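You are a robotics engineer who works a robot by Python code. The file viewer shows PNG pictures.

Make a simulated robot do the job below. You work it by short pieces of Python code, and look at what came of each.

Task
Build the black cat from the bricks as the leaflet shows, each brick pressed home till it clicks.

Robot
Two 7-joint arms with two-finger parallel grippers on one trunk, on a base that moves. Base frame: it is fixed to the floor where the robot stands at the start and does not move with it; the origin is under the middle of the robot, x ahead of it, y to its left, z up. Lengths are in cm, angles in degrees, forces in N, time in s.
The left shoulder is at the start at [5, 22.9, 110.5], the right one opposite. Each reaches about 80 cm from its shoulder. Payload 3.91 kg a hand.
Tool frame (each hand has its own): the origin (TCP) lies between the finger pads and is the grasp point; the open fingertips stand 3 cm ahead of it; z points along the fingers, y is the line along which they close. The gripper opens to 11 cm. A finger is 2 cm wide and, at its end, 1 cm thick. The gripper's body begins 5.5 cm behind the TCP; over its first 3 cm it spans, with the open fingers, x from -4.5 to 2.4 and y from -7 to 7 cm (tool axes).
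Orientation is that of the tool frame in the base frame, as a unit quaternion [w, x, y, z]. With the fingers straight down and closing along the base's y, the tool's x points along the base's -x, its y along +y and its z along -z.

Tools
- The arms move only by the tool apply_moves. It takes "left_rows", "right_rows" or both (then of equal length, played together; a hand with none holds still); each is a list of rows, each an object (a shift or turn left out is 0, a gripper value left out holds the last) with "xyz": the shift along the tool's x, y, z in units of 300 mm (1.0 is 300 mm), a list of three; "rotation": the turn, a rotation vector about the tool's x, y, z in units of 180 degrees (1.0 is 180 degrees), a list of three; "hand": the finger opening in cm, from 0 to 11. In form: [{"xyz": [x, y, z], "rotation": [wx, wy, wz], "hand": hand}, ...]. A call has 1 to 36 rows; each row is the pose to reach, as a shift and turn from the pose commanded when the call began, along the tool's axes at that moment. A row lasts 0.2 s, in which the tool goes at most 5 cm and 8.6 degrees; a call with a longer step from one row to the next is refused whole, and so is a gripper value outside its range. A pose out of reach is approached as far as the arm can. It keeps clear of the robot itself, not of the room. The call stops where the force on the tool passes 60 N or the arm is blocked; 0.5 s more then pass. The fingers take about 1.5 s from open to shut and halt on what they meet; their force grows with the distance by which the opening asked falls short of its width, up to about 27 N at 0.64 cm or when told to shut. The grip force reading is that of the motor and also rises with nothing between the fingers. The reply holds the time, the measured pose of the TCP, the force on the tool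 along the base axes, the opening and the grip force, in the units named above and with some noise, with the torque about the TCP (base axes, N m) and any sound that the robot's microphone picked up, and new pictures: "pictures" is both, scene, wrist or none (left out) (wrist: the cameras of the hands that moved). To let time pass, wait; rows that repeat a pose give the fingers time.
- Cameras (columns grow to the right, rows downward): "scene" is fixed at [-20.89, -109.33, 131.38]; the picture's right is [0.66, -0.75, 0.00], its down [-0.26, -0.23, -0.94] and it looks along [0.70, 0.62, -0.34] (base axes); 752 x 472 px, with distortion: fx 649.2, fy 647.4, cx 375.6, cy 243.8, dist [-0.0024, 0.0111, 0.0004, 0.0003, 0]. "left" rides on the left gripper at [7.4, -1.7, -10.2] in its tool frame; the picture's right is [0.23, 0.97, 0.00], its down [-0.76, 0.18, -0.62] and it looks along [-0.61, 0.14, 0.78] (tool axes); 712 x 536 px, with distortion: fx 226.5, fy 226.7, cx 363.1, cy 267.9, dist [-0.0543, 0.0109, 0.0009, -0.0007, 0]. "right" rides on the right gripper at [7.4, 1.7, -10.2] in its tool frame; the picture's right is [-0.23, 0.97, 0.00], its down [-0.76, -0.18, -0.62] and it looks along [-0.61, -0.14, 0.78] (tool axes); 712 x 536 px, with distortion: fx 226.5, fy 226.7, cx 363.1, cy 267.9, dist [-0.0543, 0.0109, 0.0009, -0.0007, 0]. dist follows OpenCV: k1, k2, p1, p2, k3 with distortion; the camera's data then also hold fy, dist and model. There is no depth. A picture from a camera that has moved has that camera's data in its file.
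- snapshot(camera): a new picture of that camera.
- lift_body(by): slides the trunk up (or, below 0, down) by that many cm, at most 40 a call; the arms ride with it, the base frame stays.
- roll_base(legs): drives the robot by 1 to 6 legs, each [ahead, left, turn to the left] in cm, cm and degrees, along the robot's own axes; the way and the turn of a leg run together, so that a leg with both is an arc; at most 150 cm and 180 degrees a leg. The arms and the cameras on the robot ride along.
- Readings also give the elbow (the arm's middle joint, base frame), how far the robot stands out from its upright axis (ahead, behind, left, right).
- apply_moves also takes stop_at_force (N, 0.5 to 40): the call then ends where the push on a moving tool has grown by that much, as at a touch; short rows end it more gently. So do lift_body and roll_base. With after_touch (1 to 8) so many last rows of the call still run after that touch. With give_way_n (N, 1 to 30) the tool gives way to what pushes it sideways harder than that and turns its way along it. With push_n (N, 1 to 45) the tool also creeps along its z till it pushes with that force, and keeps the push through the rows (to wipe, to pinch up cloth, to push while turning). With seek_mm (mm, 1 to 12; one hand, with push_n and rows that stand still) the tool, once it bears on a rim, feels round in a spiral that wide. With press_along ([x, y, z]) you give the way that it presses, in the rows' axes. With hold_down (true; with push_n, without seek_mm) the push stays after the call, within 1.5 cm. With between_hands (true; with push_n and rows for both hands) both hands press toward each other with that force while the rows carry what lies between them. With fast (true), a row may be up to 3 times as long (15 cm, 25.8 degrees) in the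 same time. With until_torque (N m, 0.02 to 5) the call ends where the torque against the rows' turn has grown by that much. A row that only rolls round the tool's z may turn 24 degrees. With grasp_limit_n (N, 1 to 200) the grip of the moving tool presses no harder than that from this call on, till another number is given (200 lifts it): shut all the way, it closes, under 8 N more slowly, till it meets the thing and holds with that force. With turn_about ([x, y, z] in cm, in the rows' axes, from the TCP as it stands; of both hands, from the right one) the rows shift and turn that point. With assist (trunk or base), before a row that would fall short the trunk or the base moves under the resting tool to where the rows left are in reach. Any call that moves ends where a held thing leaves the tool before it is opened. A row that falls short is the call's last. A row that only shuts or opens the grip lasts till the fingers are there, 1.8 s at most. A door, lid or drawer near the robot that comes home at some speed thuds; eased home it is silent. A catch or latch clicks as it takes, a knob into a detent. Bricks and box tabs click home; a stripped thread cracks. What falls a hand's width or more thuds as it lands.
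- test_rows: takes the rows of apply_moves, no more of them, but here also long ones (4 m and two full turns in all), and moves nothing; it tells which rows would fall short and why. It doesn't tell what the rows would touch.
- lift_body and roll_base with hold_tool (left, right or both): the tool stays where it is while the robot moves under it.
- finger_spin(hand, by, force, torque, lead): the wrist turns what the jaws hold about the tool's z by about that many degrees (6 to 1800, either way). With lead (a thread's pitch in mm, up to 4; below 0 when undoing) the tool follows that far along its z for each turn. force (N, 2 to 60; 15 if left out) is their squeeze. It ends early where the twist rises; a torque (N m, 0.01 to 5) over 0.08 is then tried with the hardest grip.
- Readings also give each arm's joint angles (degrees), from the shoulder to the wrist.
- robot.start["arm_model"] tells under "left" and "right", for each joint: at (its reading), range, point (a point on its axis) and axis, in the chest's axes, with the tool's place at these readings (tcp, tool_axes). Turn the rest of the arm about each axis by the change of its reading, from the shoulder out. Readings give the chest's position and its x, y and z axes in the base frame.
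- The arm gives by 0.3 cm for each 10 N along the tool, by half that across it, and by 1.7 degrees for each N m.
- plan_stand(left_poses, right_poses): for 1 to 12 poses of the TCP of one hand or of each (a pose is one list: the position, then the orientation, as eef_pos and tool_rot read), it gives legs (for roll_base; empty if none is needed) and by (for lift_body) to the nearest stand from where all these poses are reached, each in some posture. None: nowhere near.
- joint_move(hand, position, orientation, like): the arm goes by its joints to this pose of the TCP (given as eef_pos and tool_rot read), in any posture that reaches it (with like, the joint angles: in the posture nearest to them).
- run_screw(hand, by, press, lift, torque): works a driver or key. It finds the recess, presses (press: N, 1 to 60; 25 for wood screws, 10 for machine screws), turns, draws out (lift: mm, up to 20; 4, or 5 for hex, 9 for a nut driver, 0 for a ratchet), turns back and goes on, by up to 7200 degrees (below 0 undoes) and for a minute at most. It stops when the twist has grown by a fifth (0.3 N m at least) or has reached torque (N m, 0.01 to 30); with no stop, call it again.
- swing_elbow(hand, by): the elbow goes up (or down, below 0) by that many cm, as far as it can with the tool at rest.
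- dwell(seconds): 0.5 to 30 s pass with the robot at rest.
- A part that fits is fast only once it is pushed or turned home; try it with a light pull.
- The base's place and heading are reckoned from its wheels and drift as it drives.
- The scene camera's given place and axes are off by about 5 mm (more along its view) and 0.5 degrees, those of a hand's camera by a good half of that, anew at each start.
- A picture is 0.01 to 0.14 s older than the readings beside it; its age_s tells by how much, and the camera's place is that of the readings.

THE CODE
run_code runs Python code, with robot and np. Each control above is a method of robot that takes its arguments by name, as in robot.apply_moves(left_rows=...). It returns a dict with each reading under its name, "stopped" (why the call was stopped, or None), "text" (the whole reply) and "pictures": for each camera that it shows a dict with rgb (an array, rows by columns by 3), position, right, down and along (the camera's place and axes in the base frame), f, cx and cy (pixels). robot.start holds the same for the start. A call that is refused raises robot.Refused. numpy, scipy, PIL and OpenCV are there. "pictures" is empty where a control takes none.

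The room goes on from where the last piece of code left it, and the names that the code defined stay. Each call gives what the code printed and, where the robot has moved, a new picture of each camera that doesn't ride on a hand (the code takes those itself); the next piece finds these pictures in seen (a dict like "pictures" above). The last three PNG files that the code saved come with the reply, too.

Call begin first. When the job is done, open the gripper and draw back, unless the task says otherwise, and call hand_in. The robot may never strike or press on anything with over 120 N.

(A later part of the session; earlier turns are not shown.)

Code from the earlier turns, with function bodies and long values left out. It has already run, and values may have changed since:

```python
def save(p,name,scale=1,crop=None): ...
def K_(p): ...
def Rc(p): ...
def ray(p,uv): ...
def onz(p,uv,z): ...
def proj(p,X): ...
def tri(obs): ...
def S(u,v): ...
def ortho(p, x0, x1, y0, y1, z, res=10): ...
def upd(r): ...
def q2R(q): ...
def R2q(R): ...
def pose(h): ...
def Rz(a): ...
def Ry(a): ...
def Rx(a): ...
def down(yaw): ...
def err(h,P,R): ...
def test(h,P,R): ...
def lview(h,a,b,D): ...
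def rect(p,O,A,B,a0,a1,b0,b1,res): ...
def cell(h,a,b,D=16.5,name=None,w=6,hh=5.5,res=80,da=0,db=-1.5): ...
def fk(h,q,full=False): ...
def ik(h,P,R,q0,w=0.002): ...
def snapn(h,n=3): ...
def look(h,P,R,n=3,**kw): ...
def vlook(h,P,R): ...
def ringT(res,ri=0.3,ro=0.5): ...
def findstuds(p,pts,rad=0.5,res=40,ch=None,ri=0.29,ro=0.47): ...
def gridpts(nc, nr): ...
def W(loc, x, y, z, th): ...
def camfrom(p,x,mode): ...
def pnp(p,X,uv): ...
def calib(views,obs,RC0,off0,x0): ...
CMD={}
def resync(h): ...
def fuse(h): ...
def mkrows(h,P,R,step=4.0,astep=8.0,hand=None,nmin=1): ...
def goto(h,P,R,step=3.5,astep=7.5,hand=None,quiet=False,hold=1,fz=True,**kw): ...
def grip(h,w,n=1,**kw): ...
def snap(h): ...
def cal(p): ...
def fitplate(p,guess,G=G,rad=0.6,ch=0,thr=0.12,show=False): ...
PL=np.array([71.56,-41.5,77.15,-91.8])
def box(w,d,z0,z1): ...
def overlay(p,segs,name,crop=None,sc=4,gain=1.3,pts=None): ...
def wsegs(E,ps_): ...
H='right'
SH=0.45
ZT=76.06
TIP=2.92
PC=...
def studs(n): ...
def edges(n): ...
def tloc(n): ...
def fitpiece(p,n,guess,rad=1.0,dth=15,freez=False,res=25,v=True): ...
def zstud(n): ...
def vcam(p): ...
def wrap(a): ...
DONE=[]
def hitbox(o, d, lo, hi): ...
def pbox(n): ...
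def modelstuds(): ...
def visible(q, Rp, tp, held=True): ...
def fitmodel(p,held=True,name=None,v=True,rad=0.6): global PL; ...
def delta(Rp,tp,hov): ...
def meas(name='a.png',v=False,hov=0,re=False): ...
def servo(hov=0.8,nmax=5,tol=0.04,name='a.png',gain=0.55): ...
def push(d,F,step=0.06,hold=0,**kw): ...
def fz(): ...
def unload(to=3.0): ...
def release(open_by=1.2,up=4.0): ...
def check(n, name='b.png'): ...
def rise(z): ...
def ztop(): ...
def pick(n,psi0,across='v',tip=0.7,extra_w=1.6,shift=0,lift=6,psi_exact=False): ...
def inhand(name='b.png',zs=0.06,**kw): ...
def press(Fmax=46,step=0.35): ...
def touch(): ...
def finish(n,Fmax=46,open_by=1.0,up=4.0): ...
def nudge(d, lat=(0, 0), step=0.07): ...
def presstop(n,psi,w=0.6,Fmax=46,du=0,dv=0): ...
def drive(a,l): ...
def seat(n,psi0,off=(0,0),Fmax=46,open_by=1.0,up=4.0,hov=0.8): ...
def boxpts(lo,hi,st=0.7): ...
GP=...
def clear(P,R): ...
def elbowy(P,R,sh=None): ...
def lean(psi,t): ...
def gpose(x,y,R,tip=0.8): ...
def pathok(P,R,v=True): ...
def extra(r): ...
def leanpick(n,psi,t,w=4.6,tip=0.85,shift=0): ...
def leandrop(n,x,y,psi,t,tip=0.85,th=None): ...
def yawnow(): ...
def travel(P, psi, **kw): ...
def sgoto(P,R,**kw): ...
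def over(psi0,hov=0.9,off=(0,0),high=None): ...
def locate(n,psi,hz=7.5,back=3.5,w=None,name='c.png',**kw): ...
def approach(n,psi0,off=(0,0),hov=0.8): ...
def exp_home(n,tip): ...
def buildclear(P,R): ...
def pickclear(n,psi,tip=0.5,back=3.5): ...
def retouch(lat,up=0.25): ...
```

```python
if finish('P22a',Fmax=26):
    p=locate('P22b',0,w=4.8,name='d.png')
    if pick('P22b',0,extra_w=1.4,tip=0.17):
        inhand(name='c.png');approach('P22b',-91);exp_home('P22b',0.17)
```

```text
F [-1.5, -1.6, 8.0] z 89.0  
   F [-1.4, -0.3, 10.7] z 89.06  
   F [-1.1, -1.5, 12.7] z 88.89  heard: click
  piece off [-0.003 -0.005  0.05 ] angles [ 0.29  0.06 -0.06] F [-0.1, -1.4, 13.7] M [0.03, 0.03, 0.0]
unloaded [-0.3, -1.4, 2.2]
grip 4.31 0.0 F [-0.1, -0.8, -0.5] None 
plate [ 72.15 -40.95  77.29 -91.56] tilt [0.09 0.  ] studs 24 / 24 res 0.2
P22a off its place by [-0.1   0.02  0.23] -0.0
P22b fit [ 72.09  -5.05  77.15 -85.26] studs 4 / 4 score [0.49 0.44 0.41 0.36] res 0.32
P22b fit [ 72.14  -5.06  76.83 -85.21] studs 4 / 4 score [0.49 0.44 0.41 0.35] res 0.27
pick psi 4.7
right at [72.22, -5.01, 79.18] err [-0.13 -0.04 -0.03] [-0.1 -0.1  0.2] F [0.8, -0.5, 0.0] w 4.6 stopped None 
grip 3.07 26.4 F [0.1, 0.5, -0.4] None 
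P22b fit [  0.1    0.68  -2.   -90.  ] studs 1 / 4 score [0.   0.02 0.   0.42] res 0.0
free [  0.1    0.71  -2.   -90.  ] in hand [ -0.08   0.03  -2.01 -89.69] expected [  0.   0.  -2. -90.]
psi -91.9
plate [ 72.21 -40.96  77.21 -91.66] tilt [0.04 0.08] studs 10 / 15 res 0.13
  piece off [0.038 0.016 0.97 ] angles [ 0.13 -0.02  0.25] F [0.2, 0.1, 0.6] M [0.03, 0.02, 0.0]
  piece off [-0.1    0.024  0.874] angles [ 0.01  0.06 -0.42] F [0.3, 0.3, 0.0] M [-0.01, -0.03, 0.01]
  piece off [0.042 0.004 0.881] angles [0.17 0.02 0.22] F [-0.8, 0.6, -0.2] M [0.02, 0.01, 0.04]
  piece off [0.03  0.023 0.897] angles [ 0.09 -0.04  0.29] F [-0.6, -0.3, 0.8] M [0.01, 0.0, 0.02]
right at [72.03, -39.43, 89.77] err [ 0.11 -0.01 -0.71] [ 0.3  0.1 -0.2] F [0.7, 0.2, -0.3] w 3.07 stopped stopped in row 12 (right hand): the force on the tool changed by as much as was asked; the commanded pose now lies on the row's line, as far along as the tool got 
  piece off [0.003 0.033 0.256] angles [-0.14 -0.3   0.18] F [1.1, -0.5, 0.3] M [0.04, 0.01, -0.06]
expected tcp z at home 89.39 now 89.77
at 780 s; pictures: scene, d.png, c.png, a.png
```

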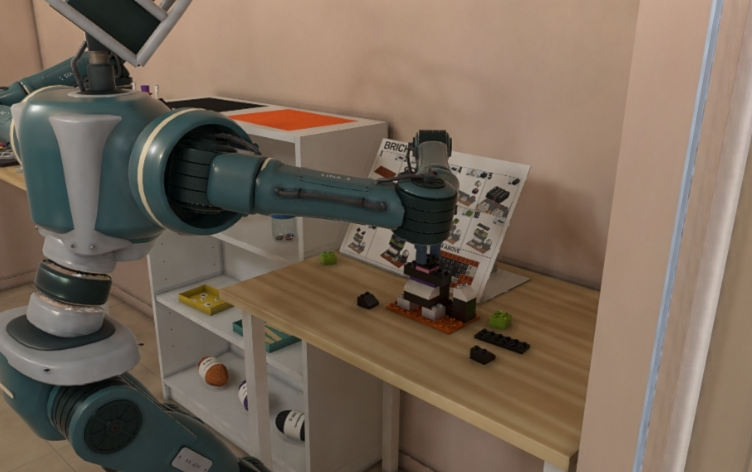

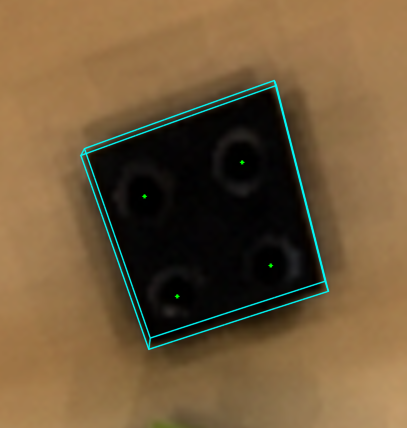

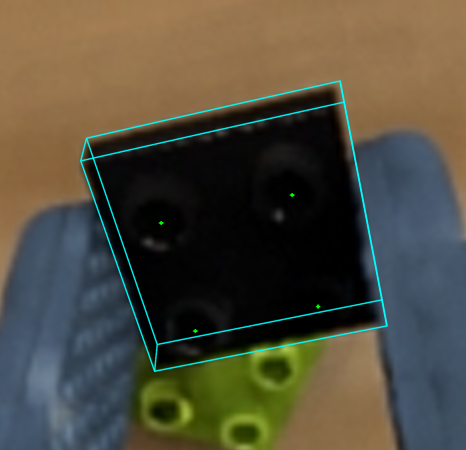

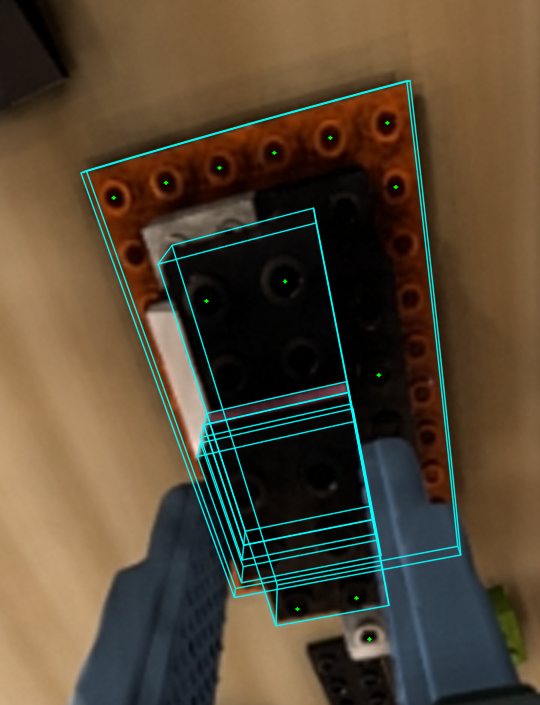

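```python
finish('P22b',Fmax=24)
```

```text
F [0.1, -1.1, 5.4] z 89.75  
   F [-1.8, -2.1, 10.4] z 89.6  
   F [-1.0, -1.1, 13.8] z 89.57  heard: click
  piece off [-0.     0.023 -0.03 ] angles [ 0.11 -0.26  0.04] F [-1.0, -1.1, 13.4] M [0.04, 0.01, -0.05]
unloaded [-0.6, -0.3, 3.8]
grip 4.3 0.0 F [0.8, -0.9, 0.9] None 
plate [ 72.16 -40.93  77.18 -91.47] tilt [-0.01  0.03] studs 25 / 25 res 0.22
P22b off its place by [-0.06  0.01  0.12] 0.3
at 791 s; pictures: scene, a.png, b.png
```

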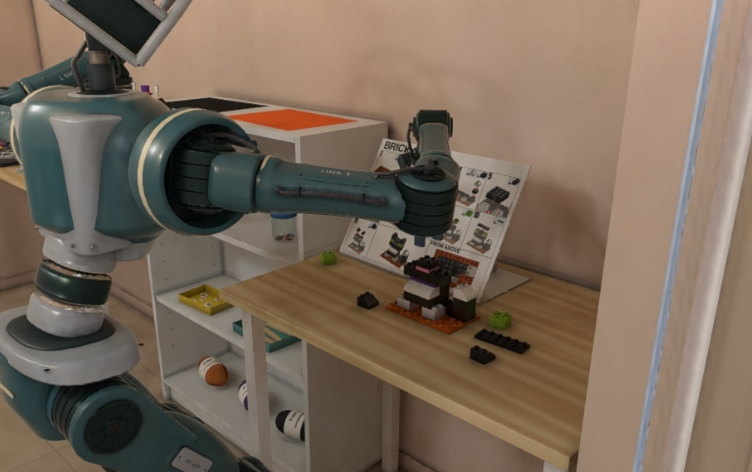

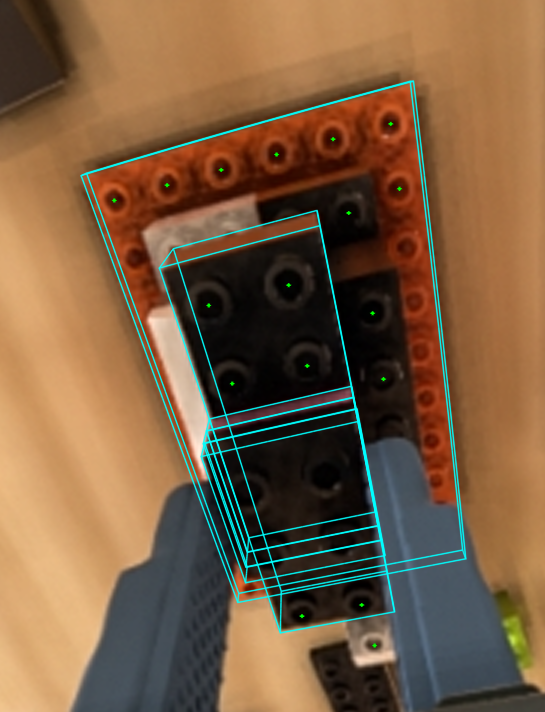

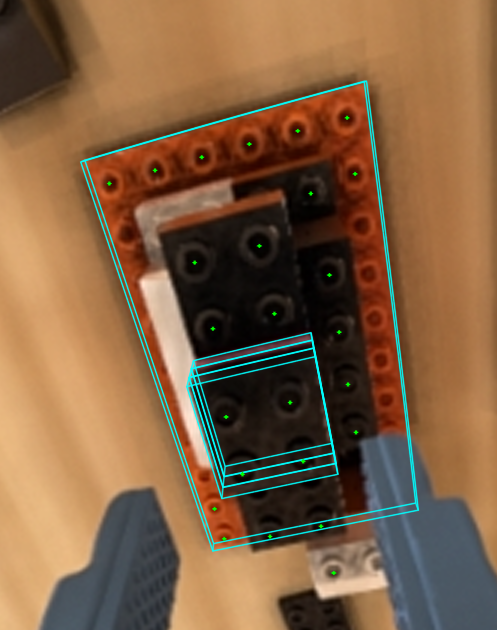

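```python
PC['G1']['at']=[77.9,-5.9,-125]
pq=cal(look(H,[66,-14,95],down(-60)))
p=locate('G1',-35,w=4.6,name='d.png',back=1.5,dth=25)
save(p,'r.png',1.5,(0,0,712,400));save(pq,'q.png',1.5,(0,0,712,400))
```

```text
G1 fit [  77.33   -6.26   78.43 -118.42] studs 4 / 4 score [0.89 0.75 0.73 0.63] res 0.1
G1 fit [  77.33   -6.25   78.45 -118.41] studs 4 / 4 score [0.89 0.74 0.73 0.63] res 0.1
at 797 s; pictures: scene, d.png, r.png, q.png
```

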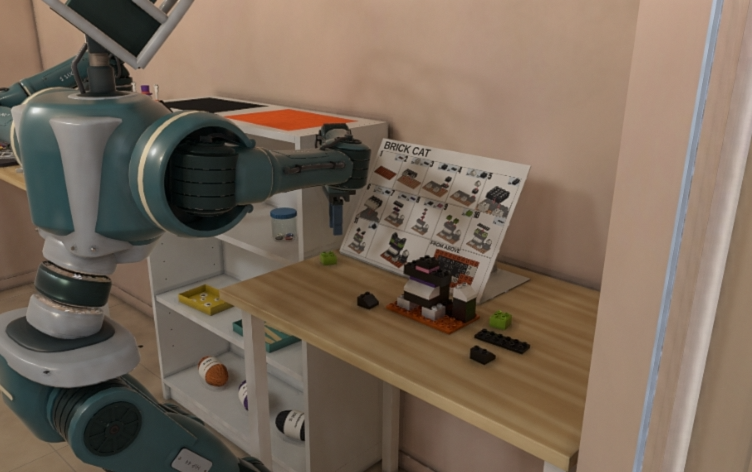

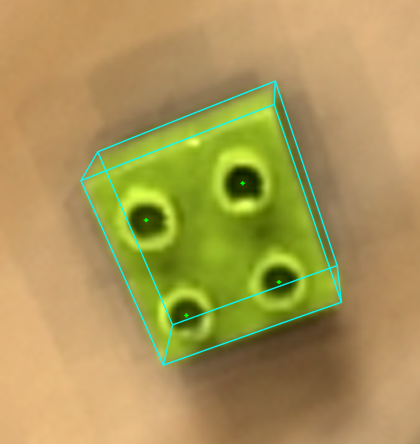

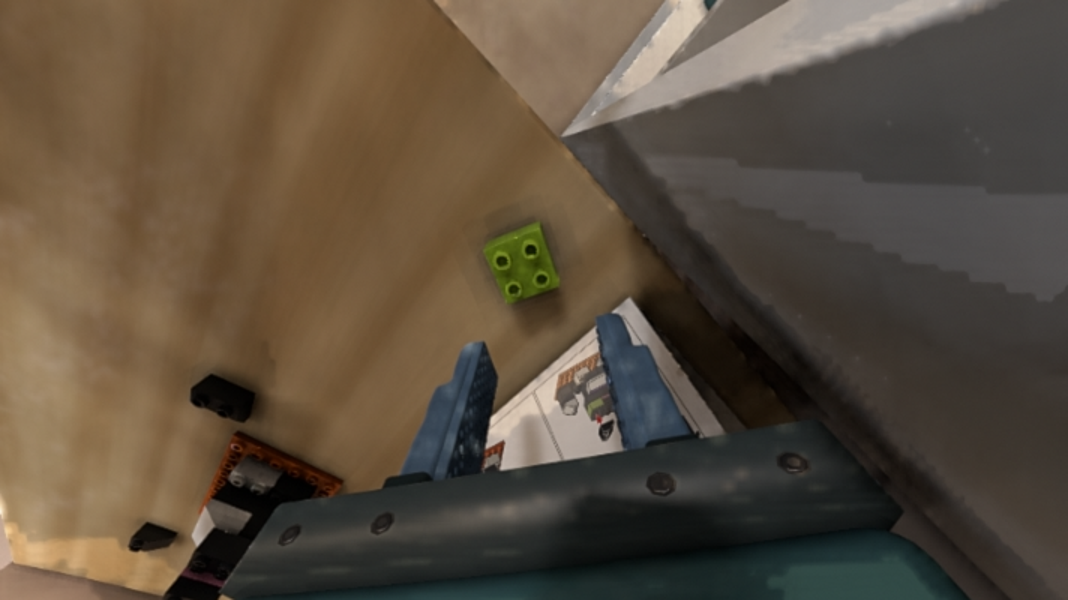

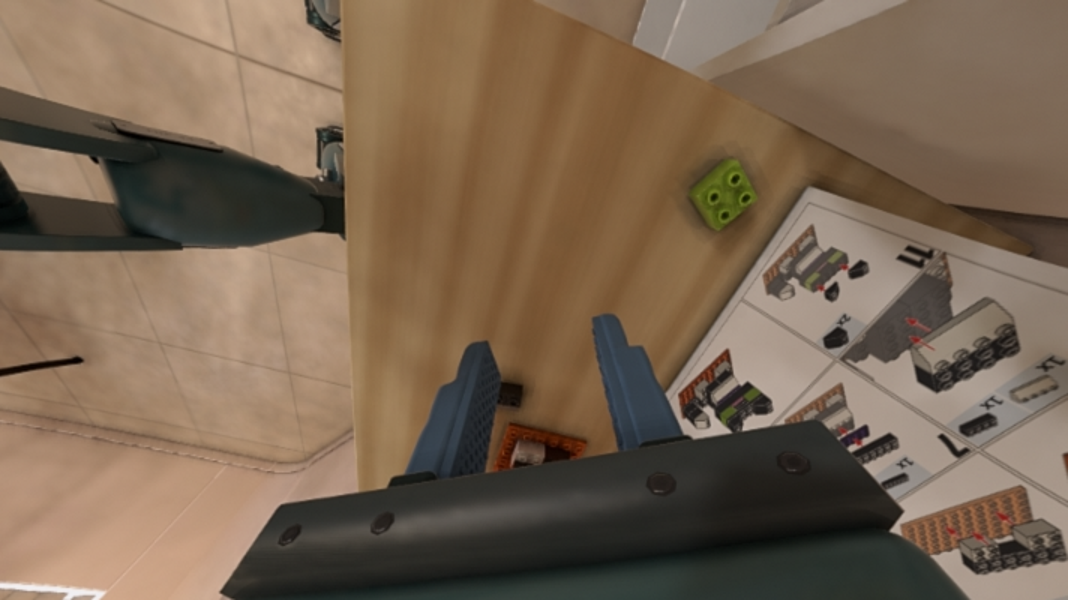

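```python
d1=ray(p,(850/1.5,58/1.5))[0][:2];d2=ray(pq,(850/1.5,22/1.5))[0][:2]
s=np.linalg.solve(np.c_[d1,-d2],(pq['position']-p['position'])[:2]);E=p['position'][:2]+s[0]*d1;print('shelf edge',E,p['position'])
R=down(-28.4);P=np.array([77.33,-6.26,79.6]);X=GP@R.T+P
print(np.hypot(np.maximum(0,E[0]-X[:,0]),np.maximum(0,E[1]-X[:,1])).min(),clear(P,R),test(H,P,R))
```

```text
shelf edge [76.988  2.126] [74.566 -1.409 96.558]
1.9524019422067425 {'leaflet': np.float64(3.4), 'back': np.float64(19.0), 'right': np.float64(67.8), 'low': np.float64(3.0)} every row is in reach
at 797 s; pictures: scene
```

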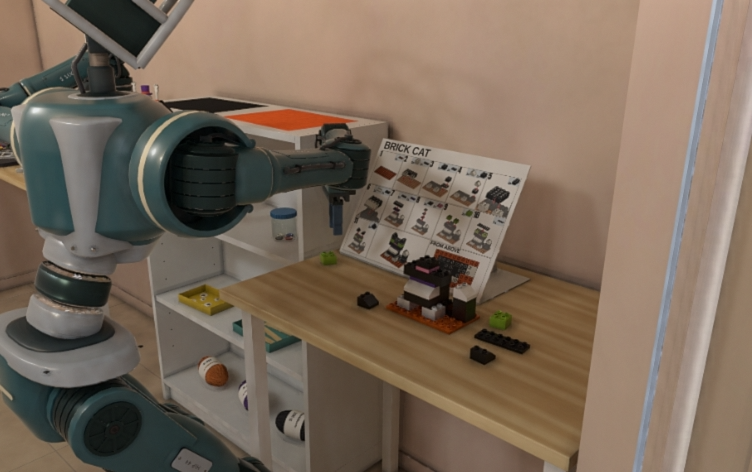

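```python
if pick('G1',-28,extra_w=1.3,tip=0.5):
    P,R=CMD[H];goto(H,P+[-4,-5,3],R,quiet=True)
    inhand(name='c.png');approach('G1',-91,off=(-0.25,0));exp_home('G1',0.5)
```

```text
pick psi -28.4
right at [77.29, -6.31, 79.47] err [0.04 0.05 0.01] [ 0.1  0.2 -0.2] F [-0.1, -0.1, 0.4] w 4.62 stopped None 
grip 3.07 27.4 F [0.4, 0.4, -0.1] None 
G1 fit [ -0.13  -0.03  -1.05 -90.25] studs 4 / 4 score [0.58 0.54 0.42 0.49] res 0.23
free [ -0.19  -0.01  -0.95 -90.2 ] in hand [ -0.16  -0.02  -1.   -89.72] expected [  0.     0.    -1.05 -90.  ]
psi -91.8
plate [ 72.18 -40.95  77.16 -91.46] tilt [ 0.01 -0.01] studs 10 / 12 res 0.22
  piece off [-0.347  0.091  0.931] angles [-0.23 -0.    0.05] F [0.3, 0.7, 0.4] M [-0.01, 0.01, -0.01]
  piece off [-0.065  0.024  0.835] angles [ 0.32  0.03 -0.06] F [0.1, 0.7, 0.1] M [0.01, 0.0, 0.03]
  piece off [-0.005 -0.031  0.798] angles [0.25 0.05 0.09] F [0.2, 0.8, 0.1] M [-0.01, -0.01, 0.01]
right at [72.22, -36.36, 88.69] err [-0.    0.01 -0.7 ] [-0.   0.5  0. ] F [1.3, -0.5, 0.8] w 3.07 stopped stopped in row 11 (right hand): the force on the tool changed by as much as was asked; the commanded pose now lies on the row's line, as far along as the tool got 
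  piece off [-0.029 -0.029  0.311] angles [0.44 0.03 0.07] F [-0.5, -0.9, 0.1] M [-0.01, 0.01, 0.03]
expected tcp z at home 88.44 now 88.69
at 814 s; pictures: scene, c.png, a.png
```

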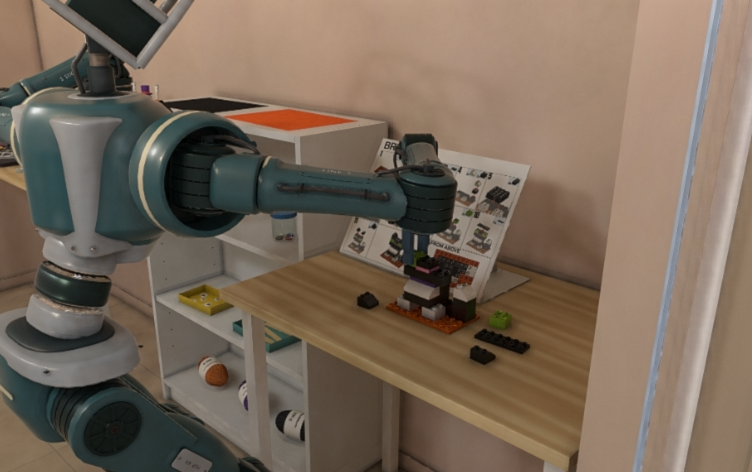

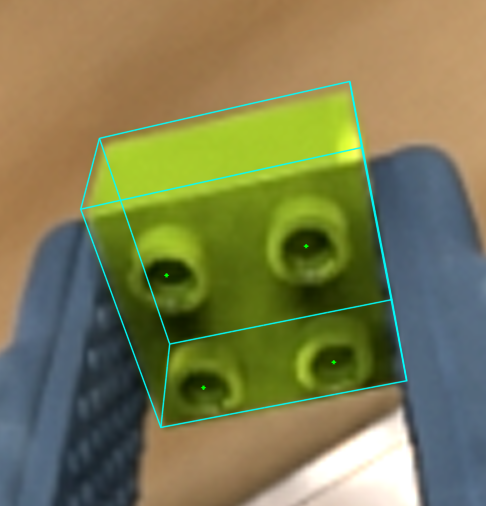

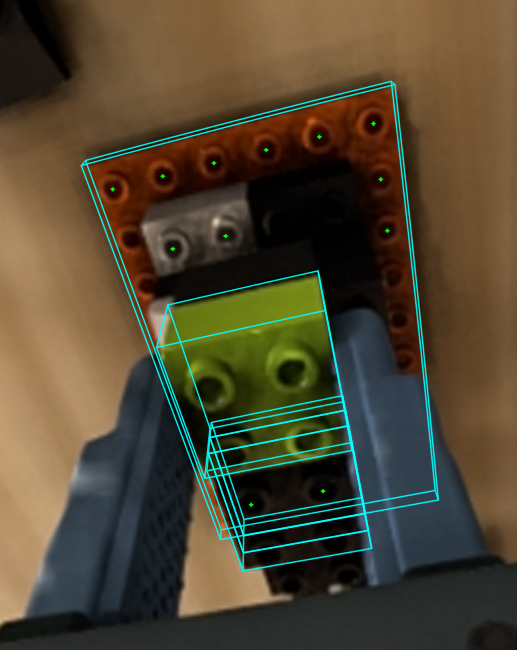

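```python
if finish('G1',Fmax=24):
    PC['G2']['at']=[77,-53.1,-83]
    pickclear('G2',-83)
    p=locate('G2',-83,w=4.6,name='d.png',dth=20)
    pickclear('G2',PC['G2']['at'][2])
```

```text
F [-0.6, -1.7, 5.4] z 88.68  
   F [-1.8, -1.7, 11.1] z 88.66  
   F [-2.0, -1.3, 13.4] z 88.58  heard: click
  piece off [-0.042 -0.024  0.003] angles [ 0.28 -0.08  0.04] F [-2.1, -2.3, 12.6] M [-0.09, 0.14, 0.09]
unloaded [0.4, -0.6, 2.1]
grip 4.3 0.0 F [-0.2, -0.4, 0.8] None 
plate [ 72.2  -40.92  77.26 -91.39] tilt [0.16 0.03] studs 20 / 20 res 0.17
G1 off its place by [ 0.03 -0.01 -0.06] -0.1
G2 -83 build 2.0 2.9 6.8 {'leaflet': 4.5, 'back': 19.7, 'right': 23.0, 'low': 2.9} (np.float64(53.6), np.float64(-56.5))
G2 fit [ 77.03 -53.51  78.43 -79.97] studs 4 / 4 score [0.65 0.59 0.14 0.67] res 0.2
G2 fit [ 77.04 -53.47  78.58 -79.91] studs 4 / 4 score [0.65 0.59 0.14 0.67] res 0.19
G2 -79.96663298186428 build 2.3 3.4 7.3 {'leaflet': 4.6, 'back': 19.5, 'right': 22.3, 'low': 2.9} (np.float64(53.8), np.float64(-56.5))
at 827 s; pictures: scene, a.png, b.png, d.png
```

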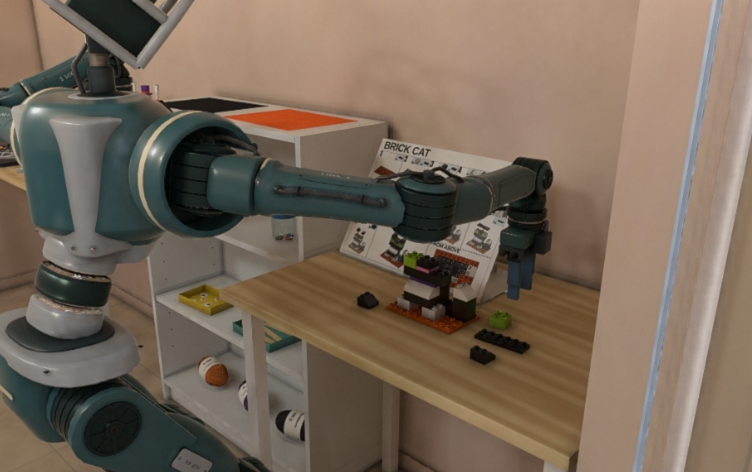

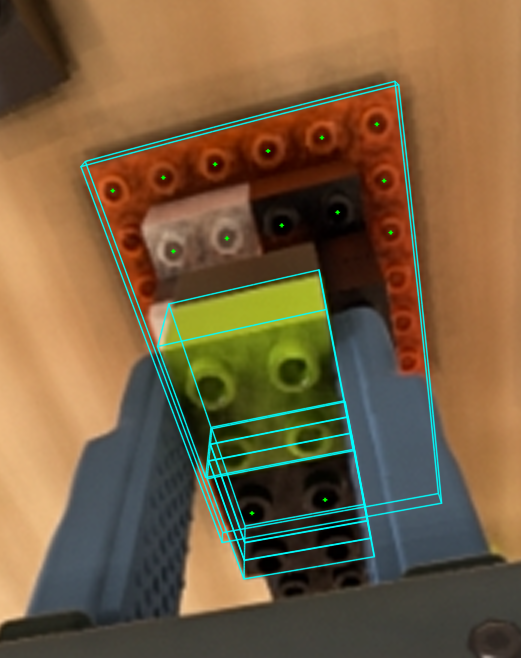

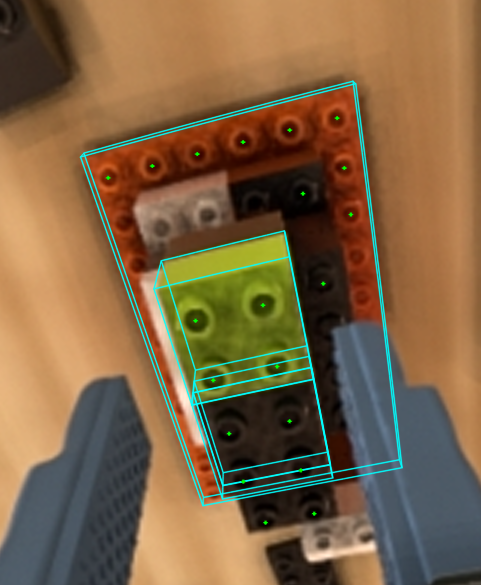

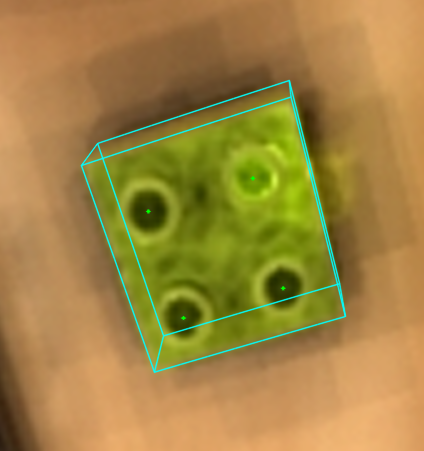

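```python
if pick('G2',-80,extra_w=1.3,tip=0.5):
    inhand(name='c.png');approach('G2',-91,off=(0.25,0));exp_home('G2',0.5)
```

```text
pick psi -80.0
right at [76.99, -53.58, 79.36] err [0.04 0.07 0.12] [ 0.  -0.2  0.1] F [0.3, -0.8, 0.2] w 4.59 stopped None 
grip 3.06 27.3 F [-0.5, -0.1, -0.1] None 
G2 fit [-0.03 -0.03 -1.05  1.9 ] studs 4 / 4 score [0.44 0.55 0.55 0.54] res 0.71
free [-0.15 -0.   -0.82  1.73] in hand [-0.07 -0.02 -0.97  0.33] expected [ 0.    0.   -1.05  0.  ]
psi -91.7
plate [ 72.1  -40.97  77.18 -91.41] tilt [0.08 0.07] studs 17 / 17 res 0.18
  piece off [0.151 0.104 0.95 ] angles [-0.32  0.01  0.18] F [0.0, 0.1, -1.1] M [0.01, 0.0, -0.01]
  piece off [0.1   0.062 0.907] angles [ 0.07  0.01 -0.18] F [0.4, -0.1, -0.1] M [0.02, 0.01, -0.01]
  piece off [0.018 0.004 0.813] angles [ 0.07 -0.03 -0.08] F [-0.1, -0.4, 0.1] M [-0.01, -0.02, 0.02]
right at [72.0, -42.63, 88.66] err [ 0.07 -0.07 -0.64] [0.  0.1 0.1] F [0.5, -0.8, 0.4] w 3.06 stopped stopped in row 12 (right hand): the force on the tool changed by as much as was asked; the commanded pose now lies on the row's line, as far along as the tool got 
  piece off [ 0.016 -0.021  0.322] angles [ 0.09 -0.04 -0.49] F [0.3, 0.3, 0.8] M [-0.02, -0.02, -0.08]
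expected tcp z at home 88.44 now 88.66
at 843 s; pictures: scene, c.png, a.png
```

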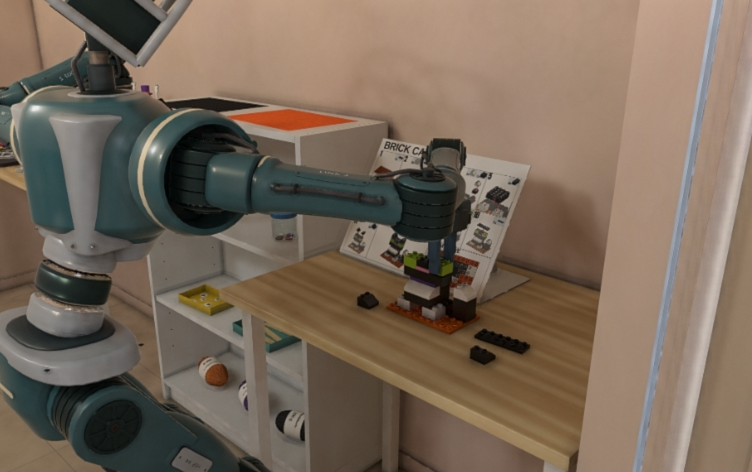

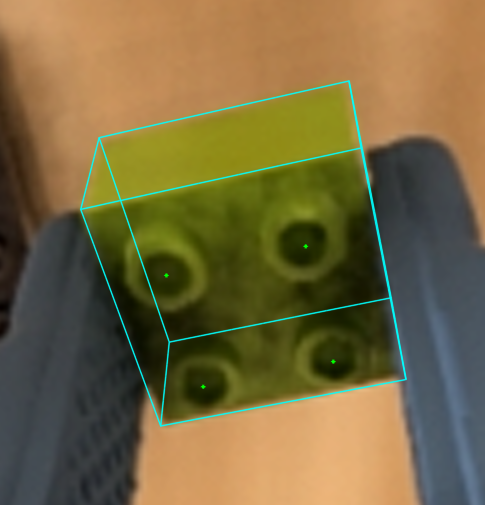

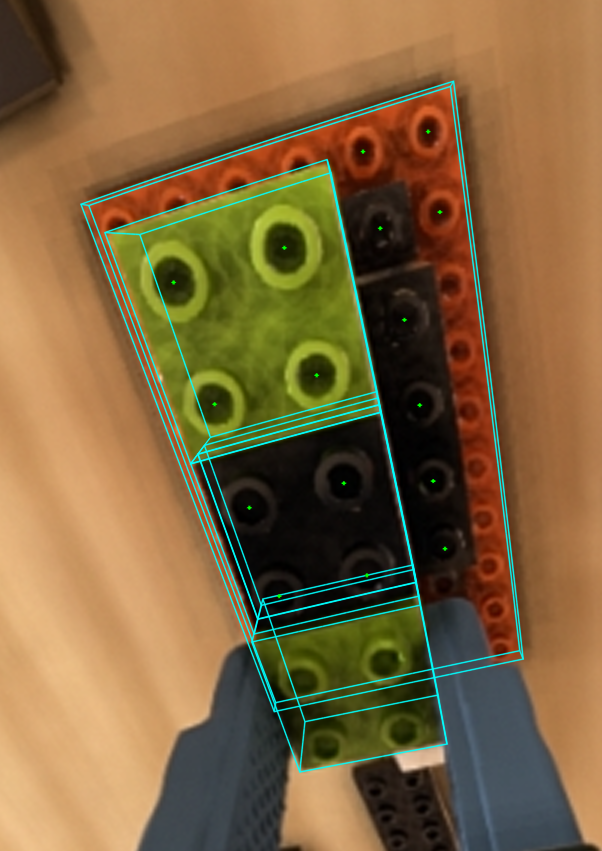

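```python
if finish('G2',Fmax=24):
    PC['P26']['at']=[70.5,-57.1,-86]
    p=locate('P26',-86,w=4.6,name='d.png')
    pickclear('P26',PC['P26']['at'][2],tip=0.17)
```

```text
F [-1.6, -0.6, 4.8] z 88.64  
   F [-1.2, -0.4, 8.2] z 88.5  
   F [-2.1, -1.6, 13.6] z 88.31  heard: click
  piece off [ 0.009 -0.013  0.007] angles [ 0.2  -0.08 -0.48] F [-1.9, -2.5, 13.3] M [-0.01, 0.09, -0.02]
unloaded [-1.1, 0.5, 2.9]
grip 4.18 0.0 F [-0.8, -0.9, 0.5] None 
plate [ 72.14 -41.04  77.16 -91.06] tilt [0.03 0.08] studs 23 / 23 res 0.24
G2 off its place by [-0.01 -0.02  0.03] 0.3
P26 fit [ 71.06 -57.46  77.15 -85.97] studs 12 / 12 score [0.42 0.56 0.83 0.69 0.46 0.35 0.49 0.43 0.72 0.77 0.49 0.35] res 0.32
P26 fit [ 71.06 -57.47  77.1  -85.96] studs 12 / 12 score [0.41 0.56 0.83 0.69 0.46 0.36 0.49 0.43 0.72 0.77 0.49 0.36] res 0.3
P26 -85.96988537596346 build 3.2 4.3 9.6 {'leaflet': 11.0, 'back': 25.8, 'right': 18.9, 'low': 2.6} (np.float64(50.5), np.float64(-60.2))
at 856 s; pictures: scene, a.png, b.png, d.png
```

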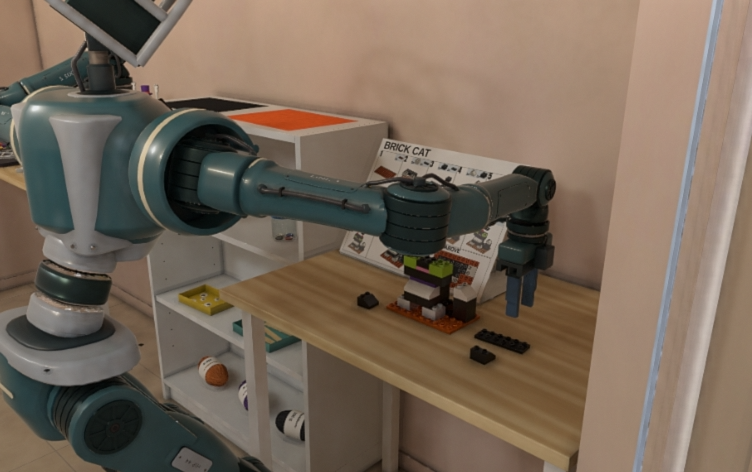

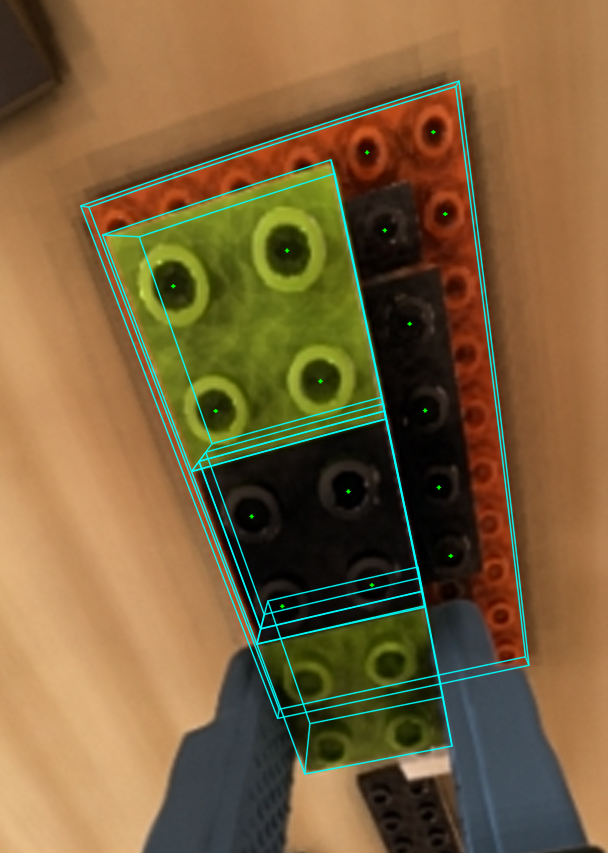

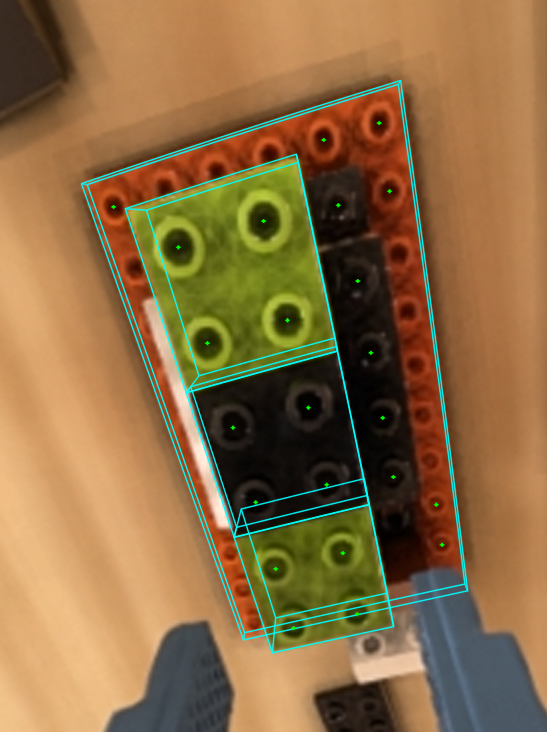

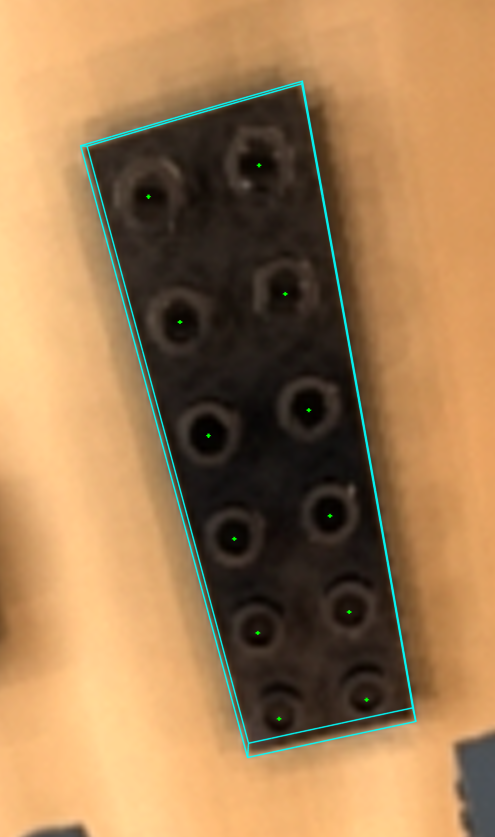

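```python
if pick('P26',-86,extra_w=1.3,tip=0.17):
    inhand(name='c.png');approach('P26',-91);exp_home('P26',0.17)
```

```text
pick psi -86.0
right at [71.11, -57.46, 79.16] err [-0.05  0.   -0.01] [0.1 0.4 0.1] F [0.7, -0.6, 0.2] w 4.58 stopped None 
grip 3.04 26.9 F [0.8, 0.8, -0.1] None 
P26 fit [ 0.05 -0.01 -2.    0.28] studs 12 / 12 score [0.71 0.53 0.36 0.57 0.76 1.1  0.7  0.43 0.46 0.51 0.74 1.07] res 0.24
free [ 0.02 -0.01 -1.93  0.26] in hand [ 0.03 -0.01 -1.94  0.28] expected [ 0.  0. -2.  0.]
psi -91.3
plate [ 72.17 -41.03  77.23 -91.33] tilt [0.04 0.1 ] studs 10 / 10 res 0.18
  piece off [-0.029  0.088  0.81 ] angles [-0.11 -0.05  0.38] F [0.0, 0.4, -0.3] M [-0.02, 0.03, 0.01]
  piece off [-0.045  0.034  0.831] angles [-0.18 -0.08 -0.05] F [0.5, -0.3, 0.1] M [0.02, 0.01, 0.01]
  piece off [-0.043  0.031  0.828] angles [-0.13 -0.07  0.03] F [0.4, -1.0, -0.3] M [-0.02, 0.0, 0.0]
  piece off [ 0.034 -0.053  0.795] angles [-0.2  -0.03 -0.19] F [-0.3, -0.5, -0.1] M [-0.01, 0.01, -0.01]
  piece off [-0.01  -0.007  0.79 ] angles [ 0.56  0.09 -0.15] F [0.4, 0.2, -0.1] M [0.05, -0.03, 0.01]
right at [72.2, -39.29, 90.45] err [-0.06 -0.16 -0.8 ] [0.1 0.3 0. ] F [-0.2, 0.1, 1.1] w 3.04 stopped stopped in row 12 (right hand): the force on the tool changed by as much as was asked; the commanded pose now lies on the row's line, as far along as the tool got 
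  piece off [ 0.006 -0.007  0.397] angles [ 0.59 -0.09  0.01] F [-0.2, 0.1, 0.0] M [-0.03, 0.01, 0.01]
expected tcp z at home 90.03 now 90.45
at 873 s; pictures: scene, c.png, a.png
```

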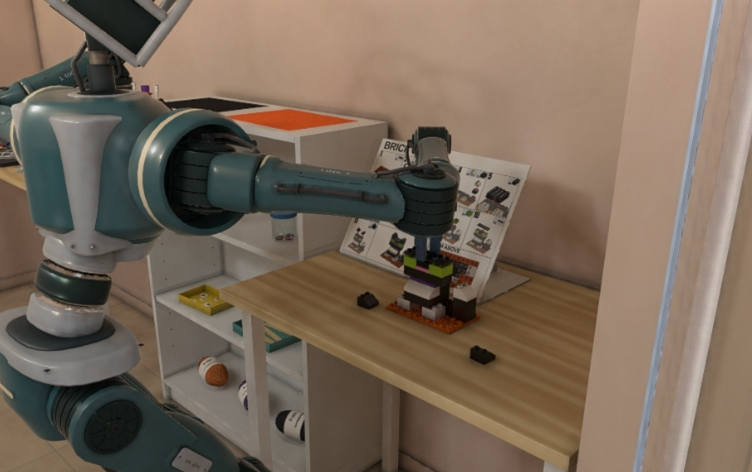

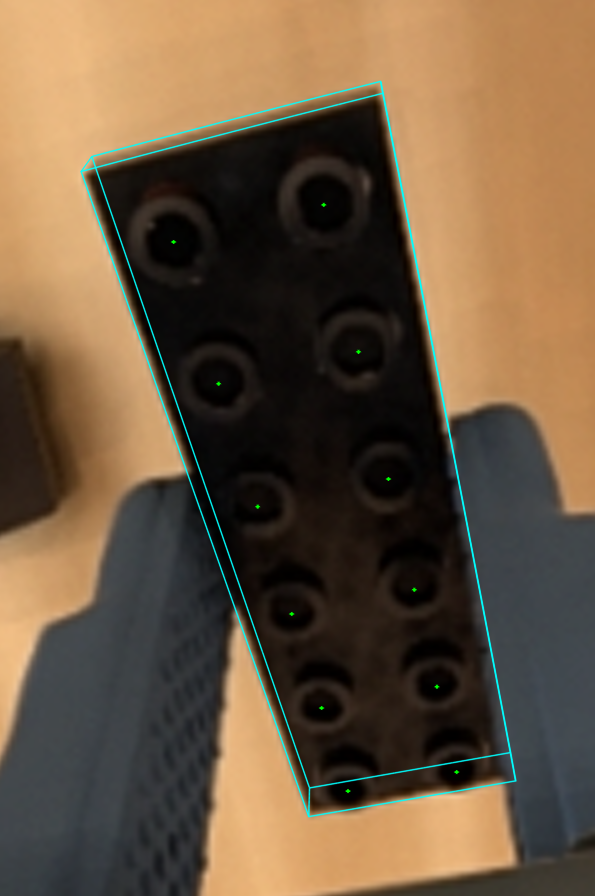

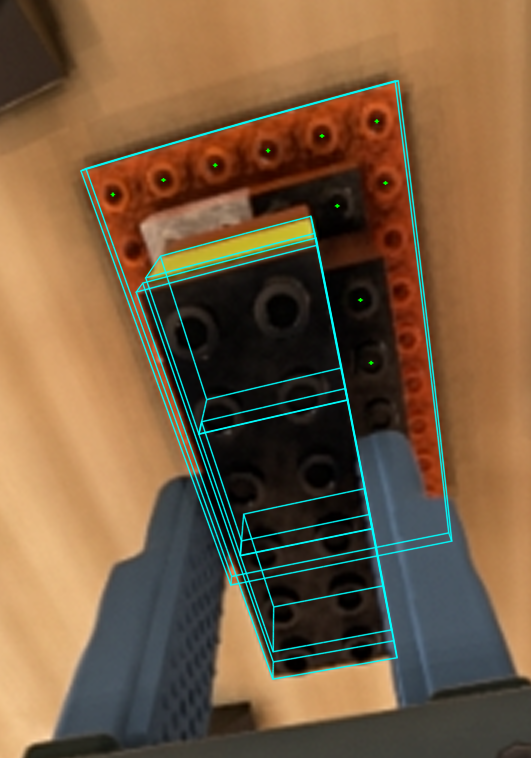

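```python
keep=PL.copy();nudge(0.4);upd(robot.dwell(seconds=0.5));meas(re=True);PL[:]=keep
```

```text
F [-1.3, -0.6, 7.9] z 90.43  
P26 fit [ 0.01 -0.01 -1.91  0.33] studs 12 / 12 score [0.67 0.56 0.33 0.48 0.7  1.1  0.73 0.47 0.55 0.54 0.71 1.04] res 0.21
  piece off [-0.013 -0.007  0.396] angles [ 0.72 -0.07  0.08] F [-0.8, -1.3, 6.4] M [-0.04, -0.01, 0.04]
at 875 s; pictures: scene, a.png
```

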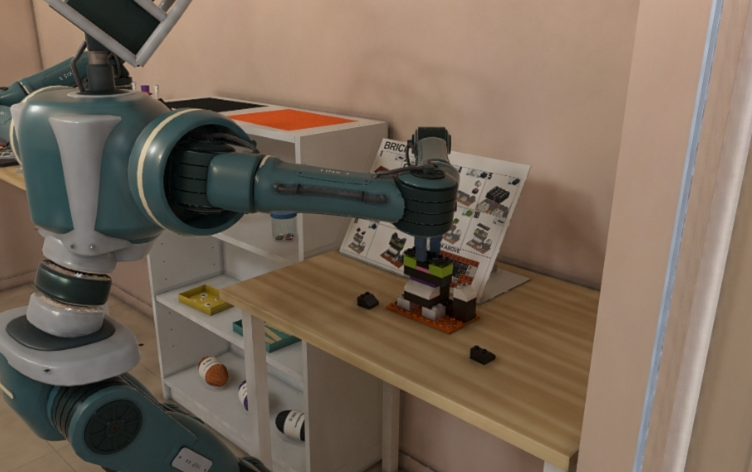

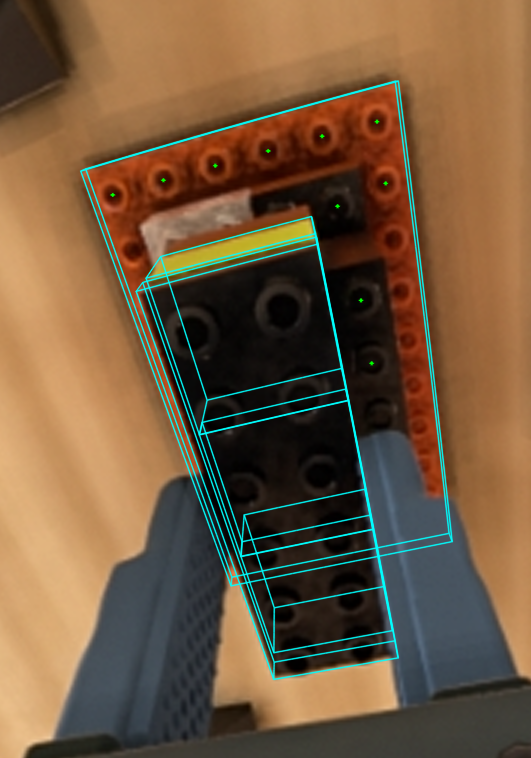

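```python
finish('P26',Fmax=44)
```

```text
F [-1.6, -1.9, 12.0] z 90.4  
   F [-2.2, -2.5, 18.2] z 90.25  
   F [-3.2, -1.7, 25.8] z 90.23  
   F [-3.7, -2.9, 30.4] z 90.2  
   F [-5.3, -2.7, 32.7] z 89.99  
   F [-3.3, -2.6, 36.0] z 90.08  heard: click
  piece off [-0.    -0.01  -0.712] angles [ 1.62 -0.21  0.  ] F [-3.3, -2.2, 36.6] M [-0.09, 0.17, 0.01]
unloaded [1.7, 0.6, 4.7]
grip 4.18 0.0 F [0.7, 0.1, -0.6] None 
plate [ 72.23 -40.92  77.31 -91.31] tilt [ 0.   -0.03] studs 23 / 23 res 0.28
P26 off its place by [-0.01  0.    0.03] 0.0
at 892 s; pictures: scene, a.png, b.png
```

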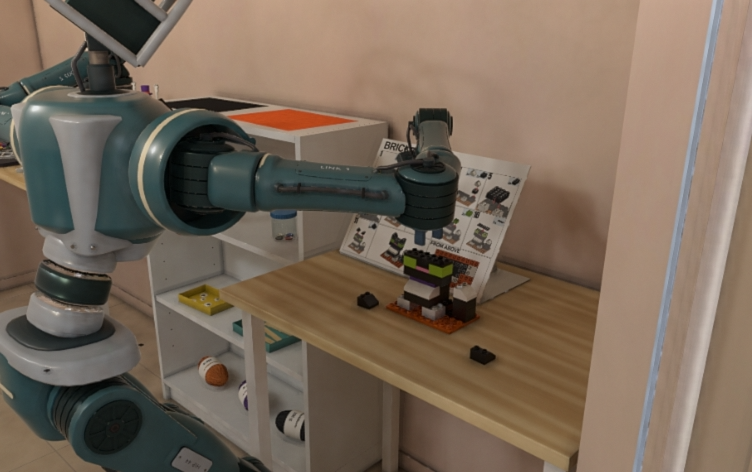

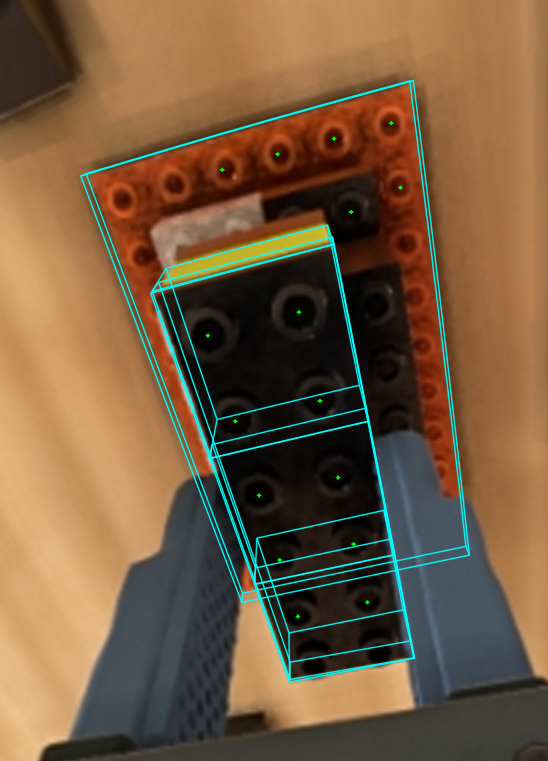

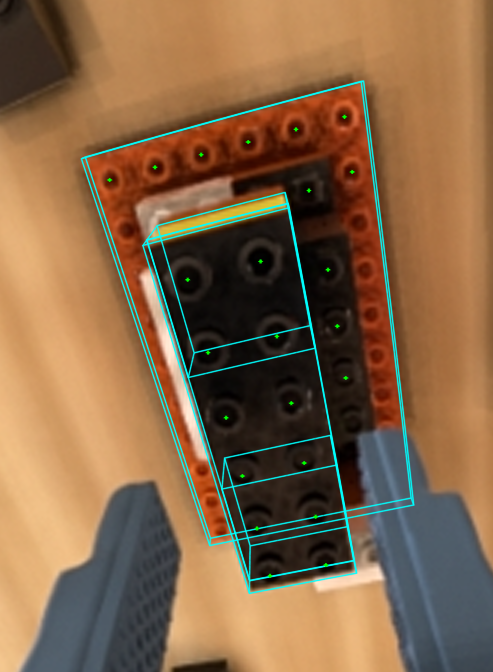

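```python
PC['KS1']['at']=[66.3,-28.9,3]
pickclear('KS1',-267,tip=0.5)
rise(ztop()+TIP+3);travel([64,-26,ztop()+TIP+3],-267)
p=locate('KS1',-267,w=4.6,name='d.png',dth=20,back=4.5)
pickclear('KS1',PC['KS1']['at'][2]-270,tip=0.5);save(p,'r.png',1.5,(0,0,712,400))
```

```text
KS1 -267 build 3.0 3.0 7.4 {'leaflet': 11.1, 'back': 30.8, 'right': 42.4, 'low': 2.9} (np.float64(39.3), np.float64(-53.9))
KS1 fit [ 66.45 -29.09  78.43   4.97] studs 2 / 2 score [0.71 0.62] res 0.0
KS1 fit [ 66.45 -29.09  78.43   4.98] studs 2 / 2 score [0.71 0.62] res 0.0
KS1 -265.03049997368515 build 2.8 3.0 7.2 {'leaflet': 10.9, 'back': 30.5, 'right': 42.1, 'low': 2.9} (np.float64(39.5), np.float64(-53.9))
at 900 s; pictures: scene, d.png, r.png
```

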